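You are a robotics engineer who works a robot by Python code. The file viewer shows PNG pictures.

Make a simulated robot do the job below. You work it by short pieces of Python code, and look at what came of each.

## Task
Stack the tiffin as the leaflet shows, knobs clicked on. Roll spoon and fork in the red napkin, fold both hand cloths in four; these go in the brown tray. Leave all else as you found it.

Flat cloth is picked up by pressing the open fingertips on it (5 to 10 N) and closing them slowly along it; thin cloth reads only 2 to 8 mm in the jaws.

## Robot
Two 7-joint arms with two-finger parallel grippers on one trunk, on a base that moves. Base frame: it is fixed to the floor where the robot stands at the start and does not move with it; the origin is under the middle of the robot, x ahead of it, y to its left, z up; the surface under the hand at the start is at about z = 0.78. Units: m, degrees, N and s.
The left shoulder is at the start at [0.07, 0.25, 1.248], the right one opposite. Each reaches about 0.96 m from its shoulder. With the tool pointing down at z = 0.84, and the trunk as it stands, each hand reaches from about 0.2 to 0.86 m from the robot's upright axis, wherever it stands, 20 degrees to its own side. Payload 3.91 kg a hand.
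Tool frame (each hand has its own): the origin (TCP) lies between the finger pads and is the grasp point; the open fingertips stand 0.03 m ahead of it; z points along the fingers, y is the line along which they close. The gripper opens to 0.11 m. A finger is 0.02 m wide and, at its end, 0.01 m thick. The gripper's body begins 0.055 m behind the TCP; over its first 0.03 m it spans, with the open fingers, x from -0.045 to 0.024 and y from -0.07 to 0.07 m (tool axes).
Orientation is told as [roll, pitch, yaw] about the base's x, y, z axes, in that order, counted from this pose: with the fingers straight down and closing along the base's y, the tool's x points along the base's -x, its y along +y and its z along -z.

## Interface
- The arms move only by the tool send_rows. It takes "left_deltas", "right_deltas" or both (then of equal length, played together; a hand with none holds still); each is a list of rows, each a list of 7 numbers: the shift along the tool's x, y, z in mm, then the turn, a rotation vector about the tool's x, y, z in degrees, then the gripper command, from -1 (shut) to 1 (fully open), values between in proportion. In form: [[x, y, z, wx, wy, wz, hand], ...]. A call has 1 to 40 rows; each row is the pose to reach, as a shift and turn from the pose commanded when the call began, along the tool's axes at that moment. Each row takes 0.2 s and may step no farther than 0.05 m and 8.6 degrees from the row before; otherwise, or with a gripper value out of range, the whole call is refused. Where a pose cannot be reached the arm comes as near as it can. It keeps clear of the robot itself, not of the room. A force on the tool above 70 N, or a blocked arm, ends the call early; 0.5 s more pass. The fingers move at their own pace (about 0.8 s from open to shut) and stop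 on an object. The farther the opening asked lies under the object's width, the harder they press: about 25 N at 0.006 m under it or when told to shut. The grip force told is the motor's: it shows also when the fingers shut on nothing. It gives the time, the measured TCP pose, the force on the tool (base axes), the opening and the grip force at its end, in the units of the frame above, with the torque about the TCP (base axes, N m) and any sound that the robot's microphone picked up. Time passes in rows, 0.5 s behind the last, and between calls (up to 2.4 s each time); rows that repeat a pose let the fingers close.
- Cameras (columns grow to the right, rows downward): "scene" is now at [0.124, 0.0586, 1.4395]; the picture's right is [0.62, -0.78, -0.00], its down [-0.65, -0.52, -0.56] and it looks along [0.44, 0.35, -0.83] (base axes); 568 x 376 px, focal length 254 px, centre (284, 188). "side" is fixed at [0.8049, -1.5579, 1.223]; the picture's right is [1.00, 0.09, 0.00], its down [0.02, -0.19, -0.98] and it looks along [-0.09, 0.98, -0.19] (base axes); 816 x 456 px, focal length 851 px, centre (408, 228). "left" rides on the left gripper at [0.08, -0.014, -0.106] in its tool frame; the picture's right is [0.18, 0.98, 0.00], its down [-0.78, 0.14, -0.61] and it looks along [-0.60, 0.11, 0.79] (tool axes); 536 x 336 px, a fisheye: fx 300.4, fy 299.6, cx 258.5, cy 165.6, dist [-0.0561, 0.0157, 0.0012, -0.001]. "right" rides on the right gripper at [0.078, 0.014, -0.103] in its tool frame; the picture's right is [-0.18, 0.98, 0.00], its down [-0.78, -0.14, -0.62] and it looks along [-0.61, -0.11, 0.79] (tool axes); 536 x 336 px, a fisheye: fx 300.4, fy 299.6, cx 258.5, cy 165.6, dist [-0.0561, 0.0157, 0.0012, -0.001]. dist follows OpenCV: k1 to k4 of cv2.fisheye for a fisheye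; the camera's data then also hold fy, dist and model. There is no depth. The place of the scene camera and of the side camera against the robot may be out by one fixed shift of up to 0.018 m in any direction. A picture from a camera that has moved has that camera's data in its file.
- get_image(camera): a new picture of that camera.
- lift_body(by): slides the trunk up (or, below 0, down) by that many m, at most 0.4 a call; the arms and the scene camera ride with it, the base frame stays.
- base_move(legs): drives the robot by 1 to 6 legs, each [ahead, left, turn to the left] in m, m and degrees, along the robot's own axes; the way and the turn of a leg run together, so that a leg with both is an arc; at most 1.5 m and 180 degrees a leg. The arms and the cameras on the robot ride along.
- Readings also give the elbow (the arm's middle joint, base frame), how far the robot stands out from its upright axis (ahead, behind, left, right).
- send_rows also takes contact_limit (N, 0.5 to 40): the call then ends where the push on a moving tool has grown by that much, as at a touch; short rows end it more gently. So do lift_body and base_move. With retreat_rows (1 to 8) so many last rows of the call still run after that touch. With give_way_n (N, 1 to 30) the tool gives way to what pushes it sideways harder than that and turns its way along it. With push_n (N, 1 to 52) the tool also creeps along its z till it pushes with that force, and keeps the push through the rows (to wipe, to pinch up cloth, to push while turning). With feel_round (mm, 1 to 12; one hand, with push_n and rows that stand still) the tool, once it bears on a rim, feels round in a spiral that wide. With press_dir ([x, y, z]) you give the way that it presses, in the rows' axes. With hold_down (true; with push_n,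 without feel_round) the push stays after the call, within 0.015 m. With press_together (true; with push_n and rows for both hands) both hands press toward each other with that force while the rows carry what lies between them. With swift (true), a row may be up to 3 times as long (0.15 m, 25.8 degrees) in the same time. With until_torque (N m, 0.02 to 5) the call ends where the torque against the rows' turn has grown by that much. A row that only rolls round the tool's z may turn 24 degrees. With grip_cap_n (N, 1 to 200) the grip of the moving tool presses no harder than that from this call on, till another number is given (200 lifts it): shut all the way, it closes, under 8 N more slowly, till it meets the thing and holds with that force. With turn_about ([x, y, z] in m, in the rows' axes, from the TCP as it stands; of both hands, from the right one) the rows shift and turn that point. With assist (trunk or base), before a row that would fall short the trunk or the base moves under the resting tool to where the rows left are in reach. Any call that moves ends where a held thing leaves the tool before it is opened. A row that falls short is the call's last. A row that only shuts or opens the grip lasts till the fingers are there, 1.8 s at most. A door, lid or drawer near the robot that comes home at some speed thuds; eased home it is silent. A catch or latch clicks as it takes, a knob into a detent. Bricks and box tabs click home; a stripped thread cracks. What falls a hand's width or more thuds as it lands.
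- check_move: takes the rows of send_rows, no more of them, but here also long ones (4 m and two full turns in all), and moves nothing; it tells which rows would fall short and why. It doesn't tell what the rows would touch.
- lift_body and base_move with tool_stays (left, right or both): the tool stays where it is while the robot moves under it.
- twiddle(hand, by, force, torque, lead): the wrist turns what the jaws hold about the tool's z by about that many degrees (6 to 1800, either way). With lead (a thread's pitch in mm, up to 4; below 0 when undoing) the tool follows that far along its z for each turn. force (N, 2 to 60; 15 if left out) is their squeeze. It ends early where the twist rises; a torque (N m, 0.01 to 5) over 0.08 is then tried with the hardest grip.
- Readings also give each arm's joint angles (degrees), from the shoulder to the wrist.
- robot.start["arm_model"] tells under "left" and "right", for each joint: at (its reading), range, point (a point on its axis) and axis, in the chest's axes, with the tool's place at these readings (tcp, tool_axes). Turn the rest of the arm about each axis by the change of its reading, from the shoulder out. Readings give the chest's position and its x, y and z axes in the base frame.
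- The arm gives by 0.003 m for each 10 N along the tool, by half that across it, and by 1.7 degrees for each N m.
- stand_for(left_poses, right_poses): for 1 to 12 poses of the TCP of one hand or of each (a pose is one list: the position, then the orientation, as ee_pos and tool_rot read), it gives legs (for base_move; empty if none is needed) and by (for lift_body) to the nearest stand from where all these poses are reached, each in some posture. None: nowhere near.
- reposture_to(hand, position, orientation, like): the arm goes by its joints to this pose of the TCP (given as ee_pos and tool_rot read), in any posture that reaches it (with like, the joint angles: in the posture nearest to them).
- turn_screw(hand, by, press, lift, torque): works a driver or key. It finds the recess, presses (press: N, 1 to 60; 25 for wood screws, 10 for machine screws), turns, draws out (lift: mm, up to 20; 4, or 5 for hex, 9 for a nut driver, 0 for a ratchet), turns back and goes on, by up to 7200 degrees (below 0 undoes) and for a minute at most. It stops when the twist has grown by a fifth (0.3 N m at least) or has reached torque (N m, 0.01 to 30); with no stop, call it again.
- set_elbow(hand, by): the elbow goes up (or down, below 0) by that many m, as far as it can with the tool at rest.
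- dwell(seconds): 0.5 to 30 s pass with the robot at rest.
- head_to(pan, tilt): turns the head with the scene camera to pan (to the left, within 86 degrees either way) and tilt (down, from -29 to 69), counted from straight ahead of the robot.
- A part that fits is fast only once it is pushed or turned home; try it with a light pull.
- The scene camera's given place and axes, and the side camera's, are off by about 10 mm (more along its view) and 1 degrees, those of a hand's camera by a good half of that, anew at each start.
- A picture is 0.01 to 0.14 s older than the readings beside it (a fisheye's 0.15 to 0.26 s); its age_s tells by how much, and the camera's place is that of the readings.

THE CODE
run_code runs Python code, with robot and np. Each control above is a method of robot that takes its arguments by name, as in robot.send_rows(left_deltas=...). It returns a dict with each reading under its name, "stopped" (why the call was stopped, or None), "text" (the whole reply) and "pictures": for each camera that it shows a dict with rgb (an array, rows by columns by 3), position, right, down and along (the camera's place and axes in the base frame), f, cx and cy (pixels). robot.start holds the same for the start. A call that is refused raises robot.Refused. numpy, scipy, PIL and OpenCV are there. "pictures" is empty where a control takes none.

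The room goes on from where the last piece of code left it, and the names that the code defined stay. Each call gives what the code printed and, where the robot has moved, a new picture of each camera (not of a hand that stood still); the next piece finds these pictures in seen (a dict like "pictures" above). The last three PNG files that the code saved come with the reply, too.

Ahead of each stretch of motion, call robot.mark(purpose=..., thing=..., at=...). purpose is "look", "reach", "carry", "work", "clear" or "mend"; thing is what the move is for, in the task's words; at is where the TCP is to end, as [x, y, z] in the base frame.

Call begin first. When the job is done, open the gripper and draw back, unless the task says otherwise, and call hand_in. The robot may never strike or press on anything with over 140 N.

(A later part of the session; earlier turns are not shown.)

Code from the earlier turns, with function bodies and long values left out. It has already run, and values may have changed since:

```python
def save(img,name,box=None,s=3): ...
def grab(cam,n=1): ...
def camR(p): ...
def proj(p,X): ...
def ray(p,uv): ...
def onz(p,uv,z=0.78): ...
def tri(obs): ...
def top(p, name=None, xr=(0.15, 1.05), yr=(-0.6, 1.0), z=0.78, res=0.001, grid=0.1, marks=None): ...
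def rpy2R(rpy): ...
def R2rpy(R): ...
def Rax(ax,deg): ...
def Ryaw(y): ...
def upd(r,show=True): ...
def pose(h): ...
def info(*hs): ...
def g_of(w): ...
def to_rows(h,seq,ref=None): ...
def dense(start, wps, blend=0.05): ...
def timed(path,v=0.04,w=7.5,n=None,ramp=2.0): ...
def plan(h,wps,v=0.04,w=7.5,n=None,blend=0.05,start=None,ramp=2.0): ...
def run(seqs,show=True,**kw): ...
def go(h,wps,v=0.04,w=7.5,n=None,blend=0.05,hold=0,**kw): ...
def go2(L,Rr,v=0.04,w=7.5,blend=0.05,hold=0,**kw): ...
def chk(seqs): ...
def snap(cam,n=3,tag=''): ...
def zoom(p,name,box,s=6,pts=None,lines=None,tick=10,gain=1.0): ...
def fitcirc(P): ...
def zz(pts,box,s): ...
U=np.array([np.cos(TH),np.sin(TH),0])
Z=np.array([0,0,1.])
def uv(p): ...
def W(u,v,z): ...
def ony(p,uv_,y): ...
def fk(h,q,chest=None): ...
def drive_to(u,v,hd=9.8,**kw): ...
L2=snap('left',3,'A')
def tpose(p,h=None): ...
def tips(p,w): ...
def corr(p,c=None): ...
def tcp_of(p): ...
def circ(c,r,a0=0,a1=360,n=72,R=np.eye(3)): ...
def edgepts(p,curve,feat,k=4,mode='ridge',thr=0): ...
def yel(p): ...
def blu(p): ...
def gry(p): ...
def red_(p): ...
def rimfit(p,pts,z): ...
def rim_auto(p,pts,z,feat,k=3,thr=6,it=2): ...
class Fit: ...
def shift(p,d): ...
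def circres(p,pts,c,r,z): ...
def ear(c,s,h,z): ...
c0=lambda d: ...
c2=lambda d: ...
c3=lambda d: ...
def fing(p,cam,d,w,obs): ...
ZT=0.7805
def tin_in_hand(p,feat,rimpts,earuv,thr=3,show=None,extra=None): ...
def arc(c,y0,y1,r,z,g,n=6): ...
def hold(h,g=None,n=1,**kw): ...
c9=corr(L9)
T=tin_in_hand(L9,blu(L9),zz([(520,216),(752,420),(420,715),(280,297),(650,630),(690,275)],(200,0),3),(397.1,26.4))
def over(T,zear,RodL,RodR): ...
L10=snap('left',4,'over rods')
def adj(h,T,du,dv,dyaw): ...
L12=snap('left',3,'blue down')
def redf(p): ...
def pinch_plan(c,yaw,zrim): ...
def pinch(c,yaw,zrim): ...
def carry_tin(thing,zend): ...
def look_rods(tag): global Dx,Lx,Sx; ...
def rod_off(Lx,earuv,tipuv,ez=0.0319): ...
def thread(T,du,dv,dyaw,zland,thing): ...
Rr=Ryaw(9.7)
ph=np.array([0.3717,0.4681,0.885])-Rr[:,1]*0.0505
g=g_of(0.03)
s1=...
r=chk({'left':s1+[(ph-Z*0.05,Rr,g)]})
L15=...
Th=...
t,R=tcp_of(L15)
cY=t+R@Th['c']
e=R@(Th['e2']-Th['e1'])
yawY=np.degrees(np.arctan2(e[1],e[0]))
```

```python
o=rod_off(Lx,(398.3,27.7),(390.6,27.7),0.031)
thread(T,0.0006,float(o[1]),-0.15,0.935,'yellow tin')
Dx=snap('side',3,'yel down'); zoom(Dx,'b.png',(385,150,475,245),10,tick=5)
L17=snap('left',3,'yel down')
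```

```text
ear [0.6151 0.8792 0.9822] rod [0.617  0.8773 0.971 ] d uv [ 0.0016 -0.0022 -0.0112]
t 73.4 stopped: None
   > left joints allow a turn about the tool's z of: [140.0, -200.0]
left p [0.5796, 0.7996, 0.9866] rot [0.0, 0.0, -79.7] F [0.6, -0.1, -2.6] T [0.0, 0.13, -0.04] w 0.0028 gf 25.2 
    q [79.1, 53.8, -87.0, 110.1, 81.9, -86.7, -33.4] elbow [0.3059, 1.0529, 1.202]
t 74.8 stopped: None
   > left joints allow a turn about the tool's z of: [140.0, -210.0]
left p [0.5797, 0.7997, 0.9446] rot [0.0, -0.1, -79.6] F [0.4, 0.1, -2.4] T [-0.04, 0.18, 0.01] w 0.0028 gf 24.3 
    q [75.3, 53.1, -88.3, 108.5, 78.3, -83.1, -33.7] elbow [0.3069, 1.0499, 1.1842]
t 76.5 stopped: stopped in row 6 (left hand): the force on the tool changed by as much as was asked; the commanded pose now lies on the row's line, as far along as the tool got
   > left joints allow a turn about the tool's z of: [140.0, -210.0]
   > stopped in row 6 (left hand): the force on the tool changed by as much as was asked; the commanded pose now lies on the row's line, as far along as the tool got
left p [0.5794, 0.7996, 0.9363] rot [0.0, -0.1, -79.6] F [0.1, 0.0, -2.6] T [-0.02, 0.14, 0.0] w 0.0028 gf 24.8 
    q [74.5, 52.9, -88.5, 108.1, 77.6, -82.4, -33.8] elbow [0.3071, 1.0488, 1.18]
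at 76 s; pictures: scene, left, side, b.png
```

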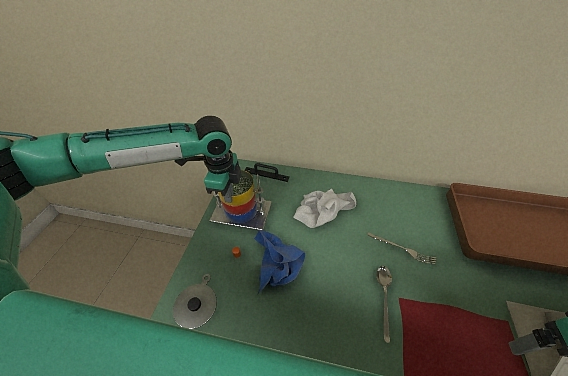

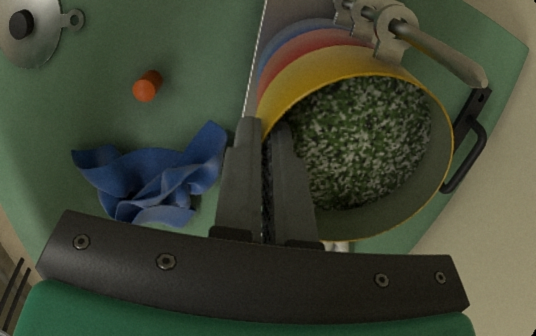

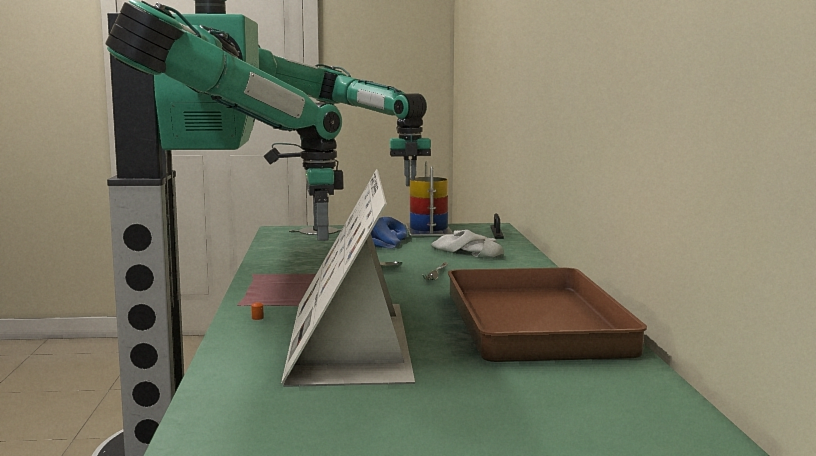

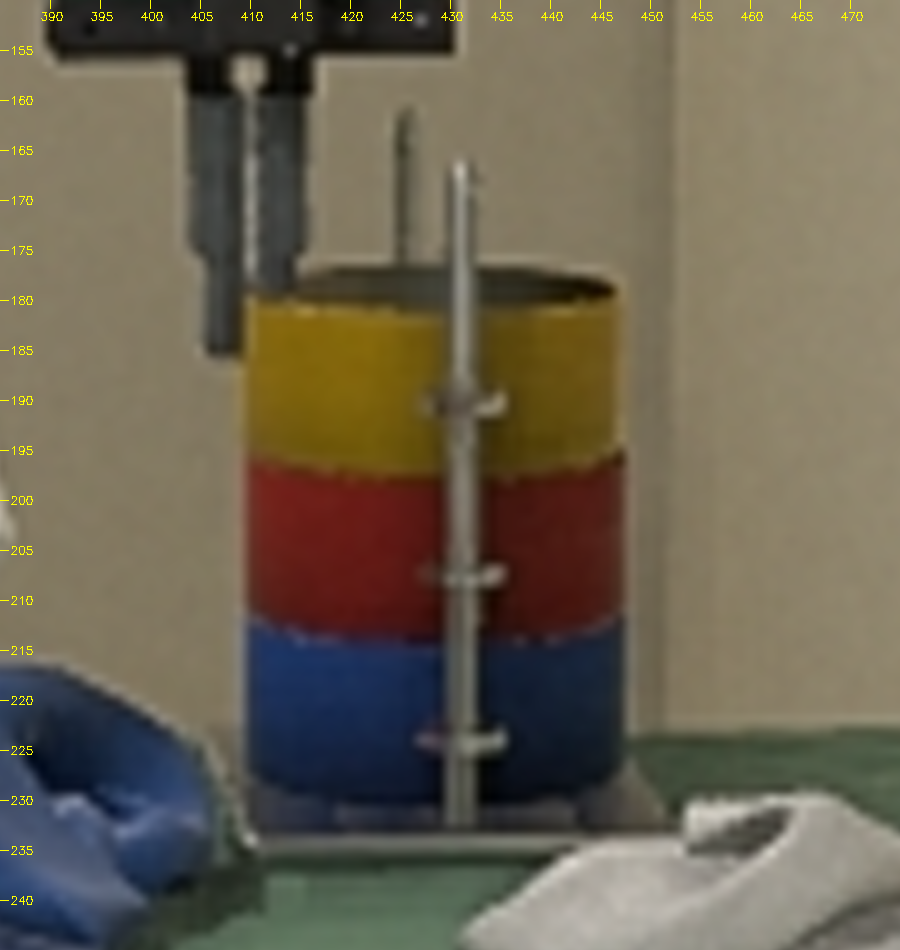

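```python
c2=corr(L2)
def z_on_axis(c,uv_,xy):
    dd=ray(c,uv_); o=c['position']; s=((np.asarray(xy)-o[:2])@dd[:2])/(dd[:2]@dd[:2]); return o+s*dd
print(z_on_axis(c2,(409.9,104.5),(0.3213,0.7762)))
kt=zz([(726,570),(885,575),(800,678),(810,506),(745,530),(860,640)],(295,20),7)
for z in (0.795,0.80): print(z,fitcirc(onz(c2,kt,z)))
lr=zz([(482,580),(800,255),(1040,500),(750,838),(560,390),(960,730)],(295,20),7); print('lid',fitcirc(onz(c2,lr,0.785)))
print('knob2',tri([(c2,(322.2,205.8)),(corr(L12),(100.5,148.5)),(corr(L17),(144.5,89.7)),(corr(L10),(169,60.5))]))
t,R=pose('left')
Rl=Ryaw(-80); ph=np.array([0.322,0.777,0.865])
g=g_of(0.03)
s1=[(t,R,g)]*2+plan('left',[(t+Z*0.04,R,g,0.02),(t+Z*0.042-U*0.085,R,g_of(0.04),0.05),(ph+np.array([0.03,0.0,0.03]),Rl,g_of(0.055),0.05),(ph,Rl,g_of(0.055))],start=(t,R,g),v=0.035)
print(len(s1)); r=chk({'left':s1+[(ph-Z*0.05,Rl,g)]})
```

```text
[0.3216 0.7761 0.796 ]
0.795 (array([0.3222, 0.7765]), np.float64(0.01586582493012275), np.float64(0.00041688655580240653))
0.8 (array([0.3212, 0.7729]), np.float64(0.015581735119347667), np.float64(0.0004094218810514462))
lid (array([0.322 , 0.7773]), np.float64(0.05395935903916986), np.float64(0.0005680309372170193))
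knob2 (array([0.4901, 0.747 , 0.8028]), [array([-0.2,  0.3]), array([ 0.1, -0.9]), array([0.6, 0.2]), array([-0.8,  0.1])])
14
every row is in reach
at 76 s; pictures: scene, side
```

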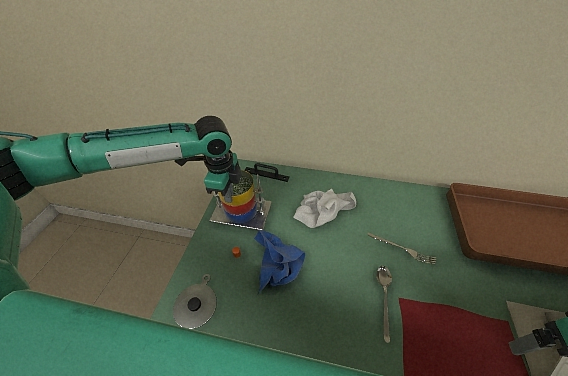

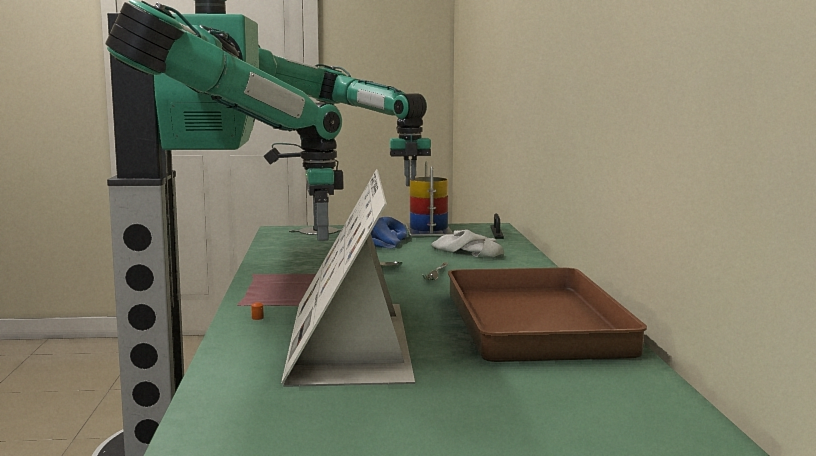

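```python
robot.mark(purpose='reach',thing='lid',at=[0.322,0.777,0.818])
run({'left':s1})
L18=snap('left',4,'hover lid'); zoom(L18,'a.png',(120,0,420,180),5,tick=20,gain=1.3)
```

```text
t 80.0 stopped: None
   > left joints allow a turn about the tool's z of: [160.0, -190.0]
left p [0.3221, 0.7781, 0.8647] rot [0.0, -0.1, -80.0] F [0.3, 0.2, 0.0] T [-0.04, 0.03, 0.0] w 0.0544 gf 0.1 
    q [55.9, 72.8, -98.7, 142.0, 50.0, -74.0, -14.3] elbow [0.1611, 1.0929, 1.1691]
at 80 s; pictures: scene, left, side, a.png
```

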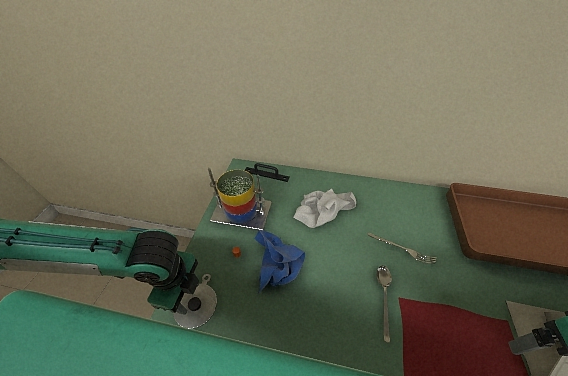

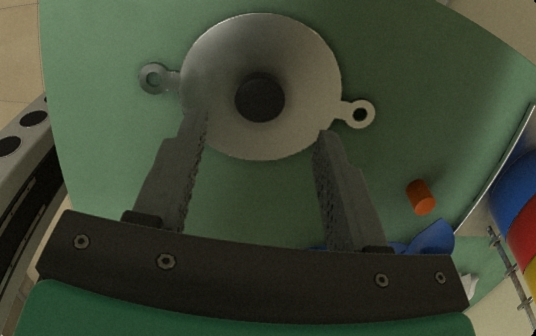

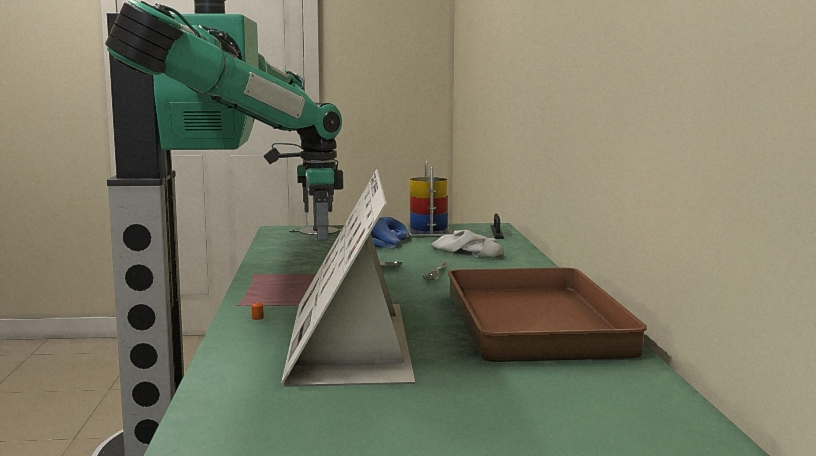

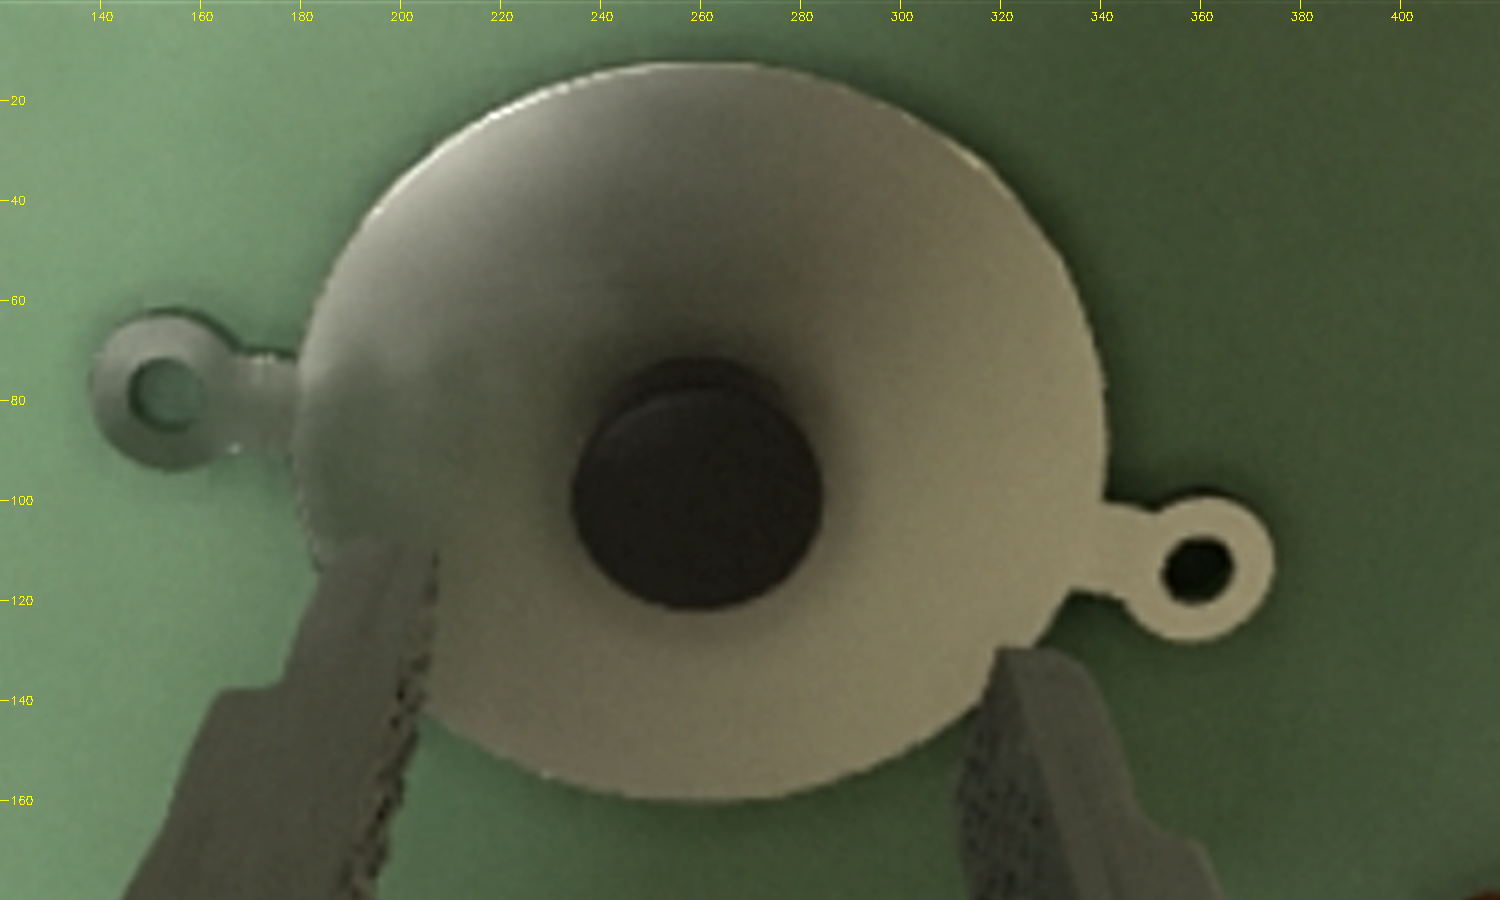

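```python
from scipy.optimize import brentq
def pair(c,a,b,L=0.1426,lo=0.7,hi=1.1):
    z=brentq(lambda z:np.linalg.norm(onz(c,a,z)-onz(c,b,z))-L,lo,min(hi,c['position'][2]-0.02)); A,B_=onz(c,a,z),onz(c,b,z)
    return (A+B_)/2,np.degrees(np.arctan2(*(B_-A)[1::-1]))
c18=corr(L18); m,a=pair(c18,(153.4,78.9),(359.6,114)); print(m,a, z_on_axis(c18,(259.4,99.5),m[:2]), tcp_of(L18)[0])
off=pose('left')[0]-tcp_of(L18)[0]; print(off)
pg=np.r_[m[:2],m[2]+0.0315]+off; Rg=Ryaw(a-90)
print(pg)
if abs(m[2]-0.786)<0.004:
    run({'left':plan('left',[(pg+Z*0.015,Rg,g_of(0.05),0.008),(pg,Rg,g_of(0.042))],v=0.015)})
    hold('left',-1,2,grip_cap_n=10)
    L19=snap('left',2,'lid gripped'); zoom(L19,'a.png',(100,0,440,200),4,tick=20,gain=1.3)
```

```text
[0.3207 0.7767 0.7841] 10.073831091879104 [0.3208 0.7767 0.7934] [0.3222 0.7769 0.865 ]
[-0.0001  0.0012 -0.0003]
[0.3206 0.7779 0.8153]
t 81.4 stopped: None
   > left joints allow a turn about the tool's z of: [170.0, -190.0]
left p [0.3211, 0.7772, 0.8152] rot [-0.2, 0.0, -79.9] F [0.1, 0.0, 0.0] T [0.0, 0.02, 0.0] w 0.0436 gf 0.0 
    q [52.8, 69.4, -102.7, 136.3, 44.2, -69.5, -12.9] elbow [0.1742, 1.0871, 1.149]
t 82.8 stopped: None
   > left joints allow a turn about the tool's z of: [170.0, -190.0]
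left p [0.3206, 0.7776, 0.8152] rot [0.2, 0.1, -80.0] F [-0.3, -0.3, 0.5] T [0.03, -0.05, 0.0] w 0.0308 gf 9.5 
    q [52.6, 69.5, -102.8, 136.4, 43.6, -69.6, -12.7] elbow [0.173, 1.0871, 1.149]
at 83 s; pictures: scene, left, side, a.png
```

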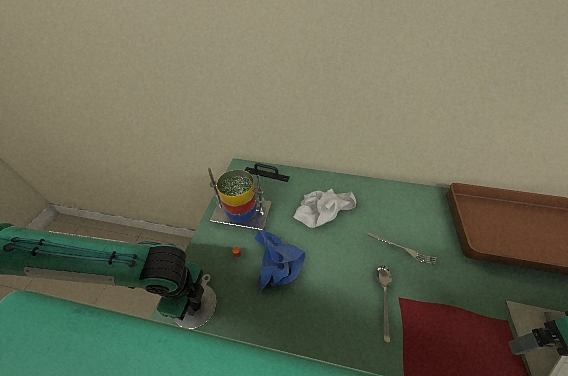

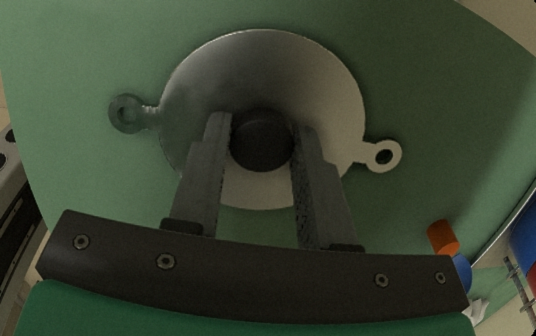

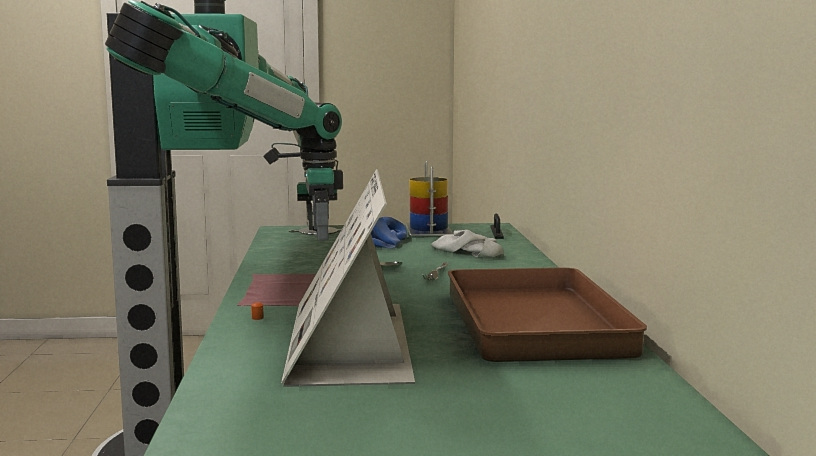

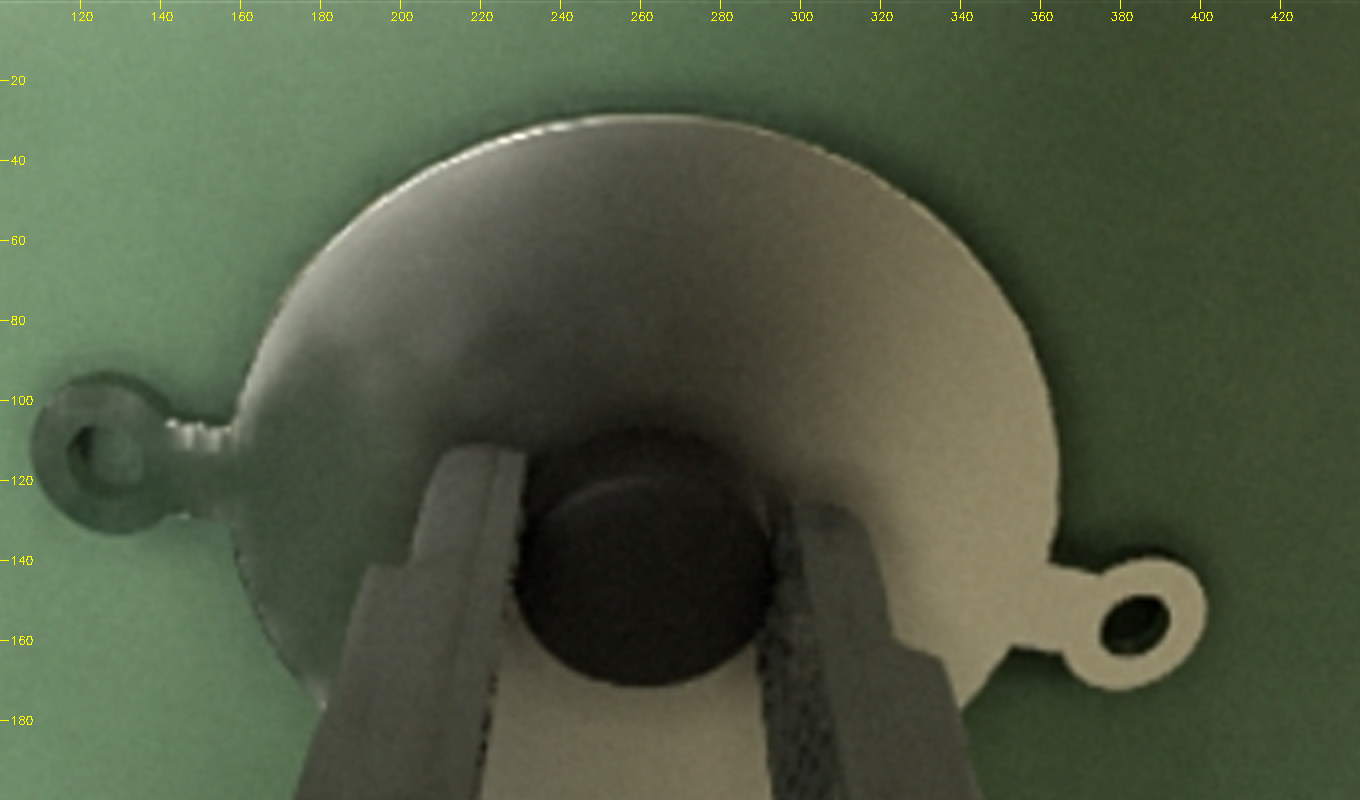

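```python
def toolcam(p):
    cam=corr(p); t,R=tcp_of(p); q=dict(cam); q['position']=R.T@(cam['position']-t); A=camR(cam)@R; q['right'],q['down'],q['along']=A; return q
QL=toolcam(L19)
def pair_tool(q,a,b,L=0.1426):
    z=brentq(lambda z:np.linalg.norm(onz(q,a,z)-onz(q,b,z))-L,-0.05,0.3); return onz(q,a,z),onz(q,b,z)
eA,eB=pair_tool(QL,(126.8,115),(383.7,156.4)); print(eA,eB)
TL=dict(e1=eB,e2=eA)
RodL=np.array([0.6170,0.8777,0.971]); RodR=np.array([0.6423,0.7374,0.971])
pt,Rt=over(TL,0.983,RodL,RodR); print(pt,R2rpy(Rt))
t,R=pose('left')
robot.mark(purpose='carry',thing='lid',at=list(map(float,np.r_[pt[:2],0.959])))
s=[(t,R,-1)]+plan('left',[(t+Z*0.04,R,-1,0.03),(pt-U*0.11+Z*0.015,Rt,-1,0.06),(pt,Rt,-1)],v=0.032,w=6.5,ramp=3)
r=chk({'left':s})
if 'fall short' not in r['text']:
    run({'left':s},grip_cap_n=22)
    Lx=snap('left',4,'lid over'); Dx=snap('side',4,'lid over')
    zoom(Lx,'a.png',(90,70,170,150),10,tick=10,gain=1.3); zoom(Lx,'c.png',(345,115,425,195),10,tick=10,gain=1.3)
    zoom(Dx,'b.png',(395,135,465,195),14,tick=5)
```

```text
[-0.0003 -0.0718  0.0311] [-0.0002  0.0708  0.0311]
[0.6294 0.808  1.0141] [ 0.      0.     10.1893]
every row is in reach
t 87.7 stopped: None
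   > left joints allow a turn about the tool's z of: [220.0, -120.0]
left p [0.6303, 0.8074, 1.0138] rot [0.2, 0.0, 10.0] F [0.0, 0.1, -0.6] T [-0.01, 0.0, 0.0] w 0.0304 gf 19.3 
    q [77.4, 48.7, -79.3, 100.7, 81.8, -92.6, 50.9] elbow [0.3351, 1.0342, 1.1909]
at 88 s; pictures: scene, left, side, a.png, c.png, b.png
```

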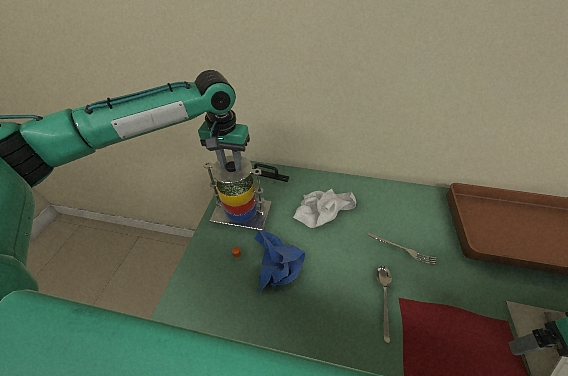

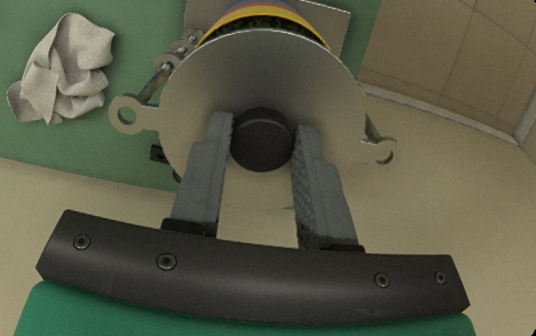

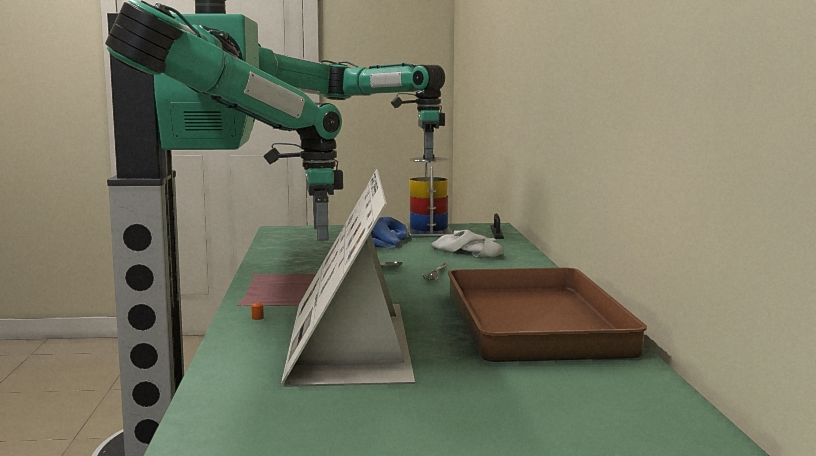

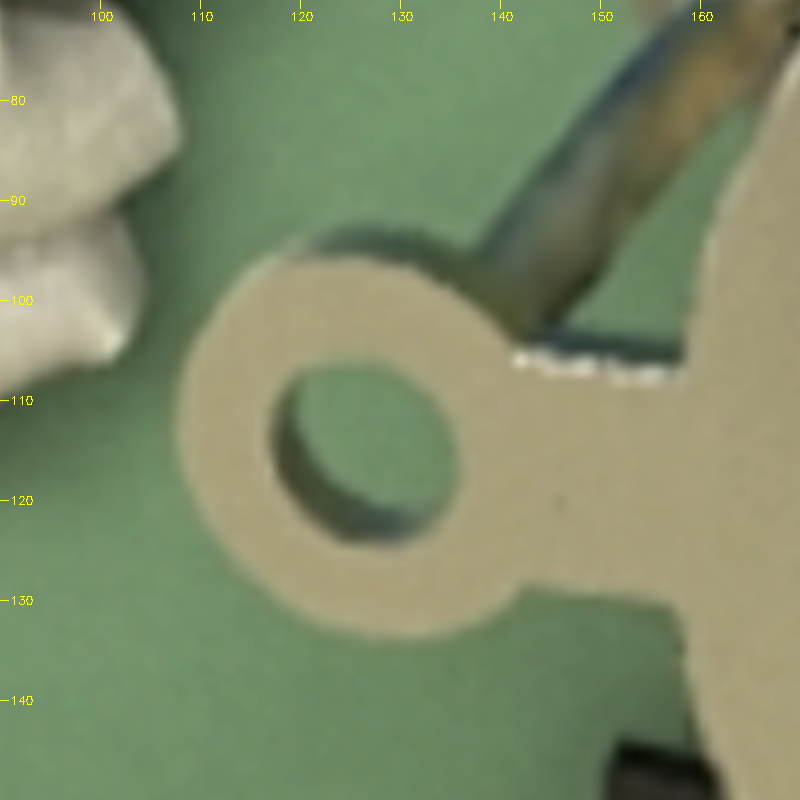

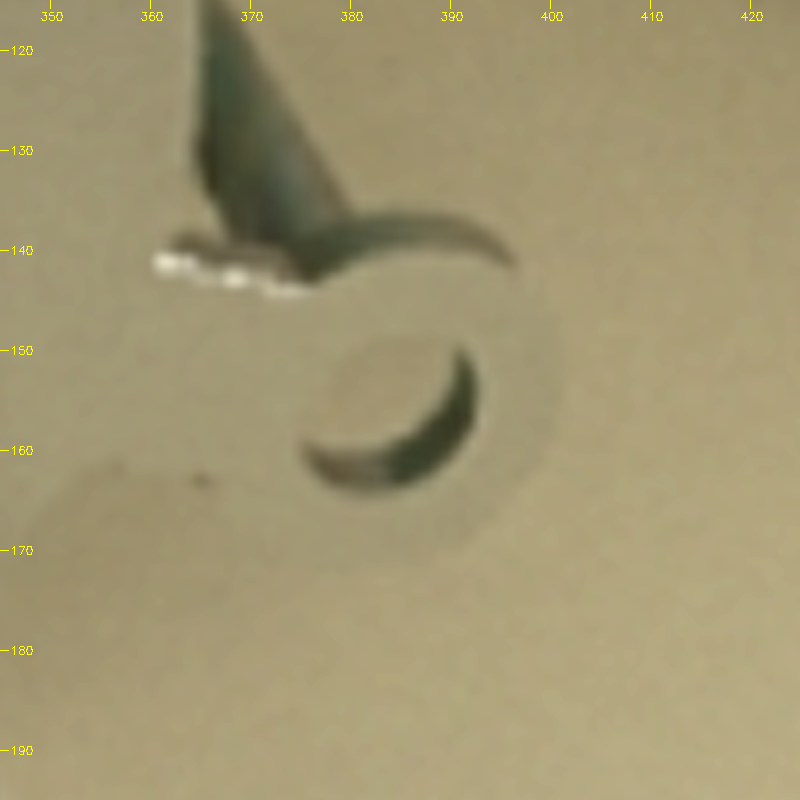

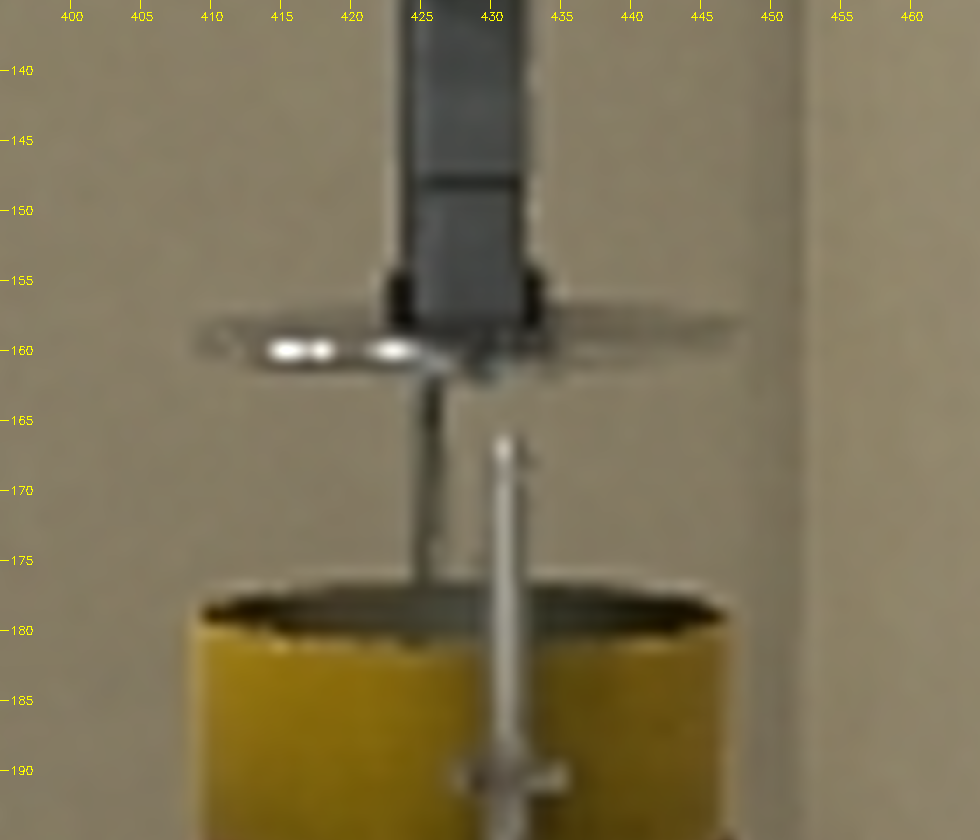

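```python
cx_=corr(Lx)
def rodlines(c,P,r=0.0039):
    d_=P-c['position']; n=np.cross(Z,d_); n/=np.linalg.norm(n)
    zs=np.linspace(0,0.1,11)[:,None]*Z
    return [proj(c,P+s*r*n-zs-Z*0.006) for s in(-1,1)]+[proj(c,P-zs)]
zoom(Lx,'a.png',(110,50,190,130),10,tick=10,gain=1.3,lines=rodlines(cx_,RodR)); zoom(Lx,'c.png',(345,95,425,175),10,tick=10,gain=1.3,lines=rodlines(cx_,RodL))
t,R=tcp_of(Lx); print(t+R@eA,t+R@eB)
```

```text
[0.6427 0.7372 0.9823] [0.6178 0.8776 0.9827]
at 88 s; pictures: a.png, c.png
```

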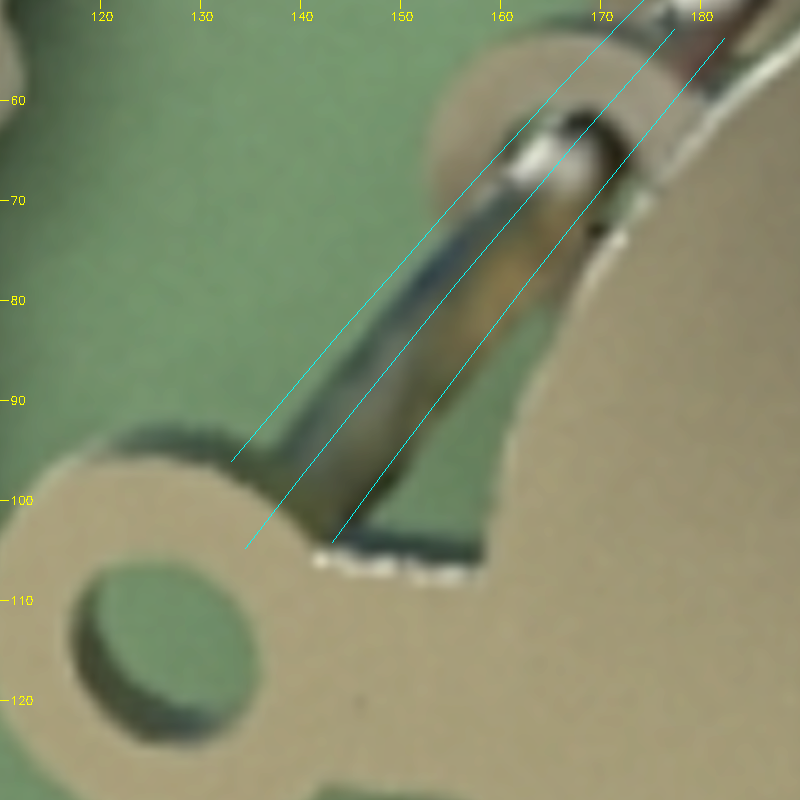

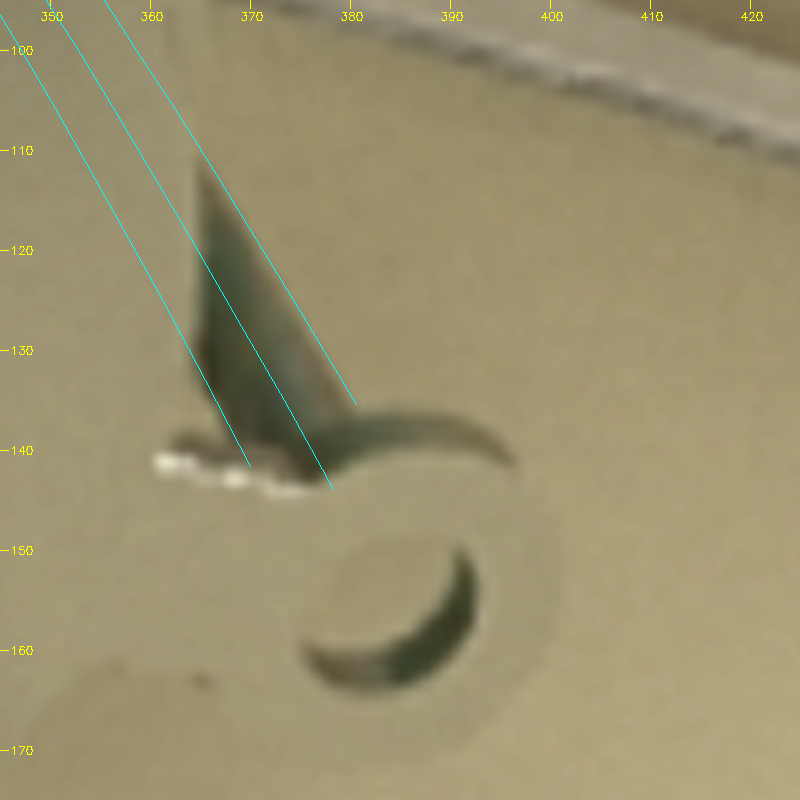

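```python
p1,R1_=adj('left',TL,0.0002,0.0005,0.25)
robot.mark(purpose='work',thing='lid onto the rods',at=list(map(float,np.r_[p1[:2],0.9595])))
run({'left':plan('left',[(p1-Z*0.002,R1_,-1,0.001),(np.r_[p1[:2],0.952],R1_,-1)],v=0.005,ramp=1)},contact_limit=4)
Lx=snap('left',4,'lid down'); Dx=snap('side',4,'lid down')
zoom(Lx,'a.png',(80,20,440,220),4,tick=20,gain=1.3); zoom(Dx,'b.png',(385,150,475,245),10,tick=5)
```

```text
t 90.9 stopped: stopped in row 14 (left hand): the force on the tool changed by as much as was asked; the commanded pose now lies on the row's line, as far along as the tool got
   > left joints allow a turn about the tool's z of: [220.0, -120.0]
   > stopped in row 14 (left hand): the force on the tool changed by as much as was asked; the commanded pose now lies on the row's line, as far along as the tool got
left p [0.6299, 0.8079, 0.9599] rot [-0.1, 0.0, 10.3] F [-0.1, 0.0, -0.7] T [-0.01, -0.02, 0.0] w 0.0304 gf 19.0 
    q [72.6, 48.3, -80.6, 99.2, 78.1, -88.1, 50.4] elbow [0.3311, 1.0308, 1.1679]
at 91 s; pictures: scene, left, side, a.png, b.png
```

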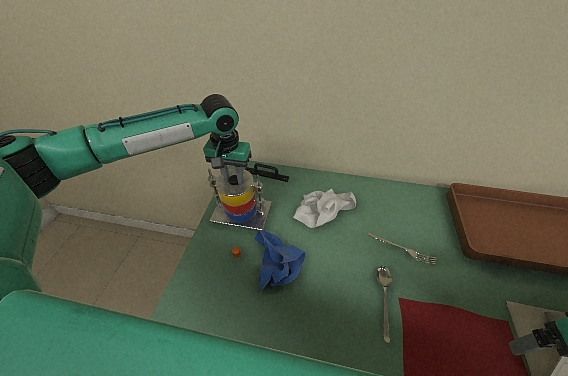

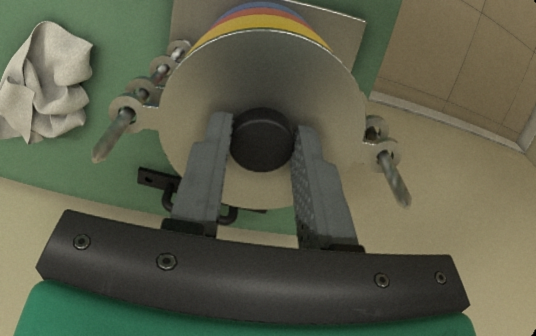

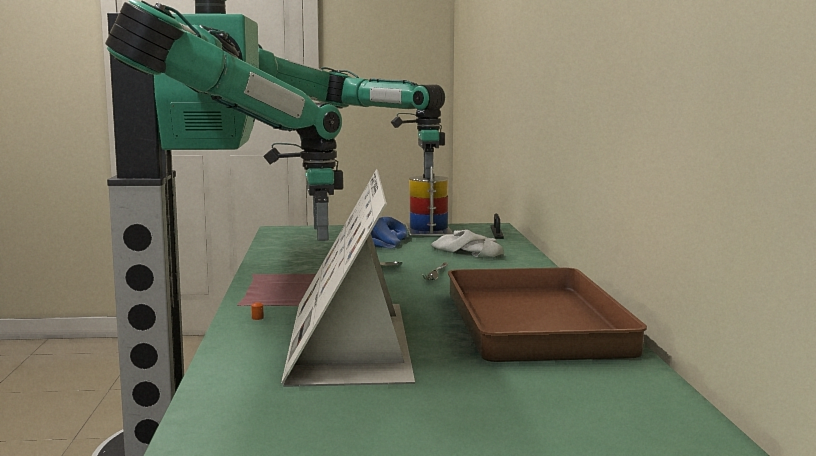

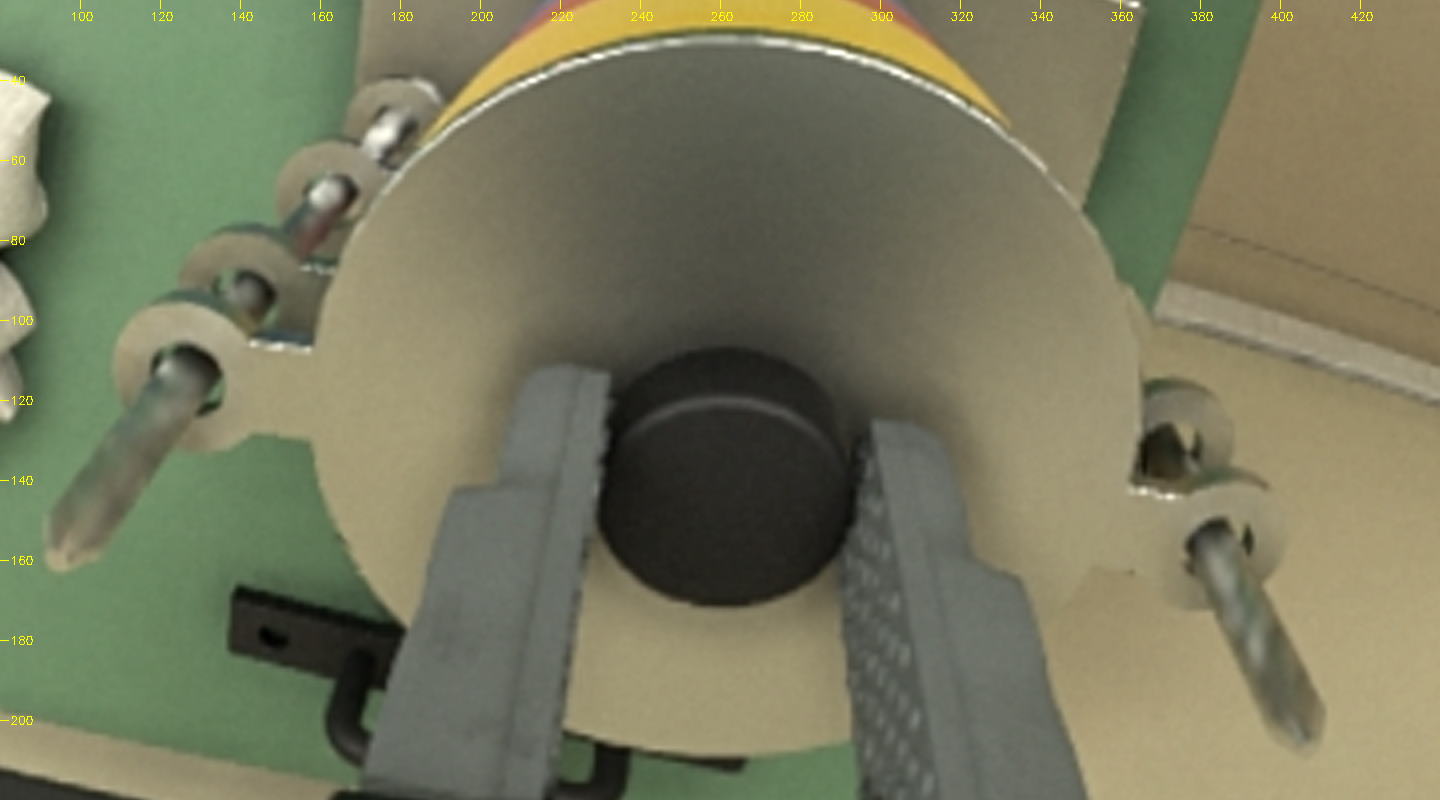

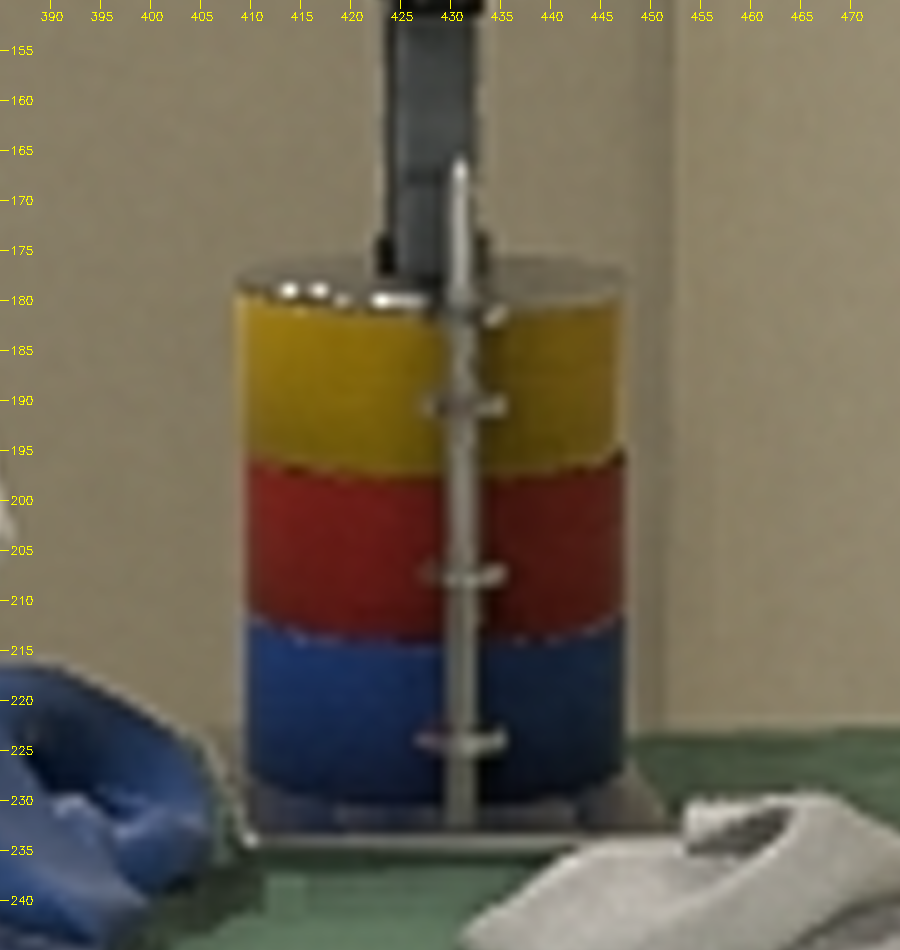

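```python
LLid=Lx; cL=corr(LLid)
print('rod tips',onz(cL,(95.3,159.3),0.971),onz(cL,(406.2,204.5),0.971), pair(cL,(95.3,159.3),(406.2,204.5)))
zoom(L12,'a.png',(420,120,536,270),8,gain=1.8)
zoom(L17,'b.png',(425,75,505,205),8,gain=1.8)
print('hole R',tri([(c9,(450.2,182.2)),(cL,(148.2,179))]))
print('wall foot',uv(onz(cL,[(369,100.5),(439,124.5)],0)),'top of skirting',uv(onz(cL,[(371,90.5),(439,114)],0.08)))
print('table edge',uv(onz(cL,[(2,178.5),(80,201)],ZT)))
```

```text
rod tips [0.6398 0.739  0.971 ] [0.6148 0.874  0.971 ] (array([0.6301, 0.8075, 0.9676]), np.float64(100.49877282751915))
hole R (array([0.8184, 0.7318, 0.7905]), [array([-0. ,  0.3]), array([ 0.4, -0.1])])
wall foot [[1.0662 1.1966 0.    ]
 [1.0788 1.5963 0.    ]] top of skirting [[0.9958 1.1498 0.08  ]
 [1.0025 1.4993 0.08  ]]
table edge [[1.0109 0.2709 0.7805]
 [1.0143 0.4554 0.7805]]
at 91 s; pictures: a.png, b.png
```

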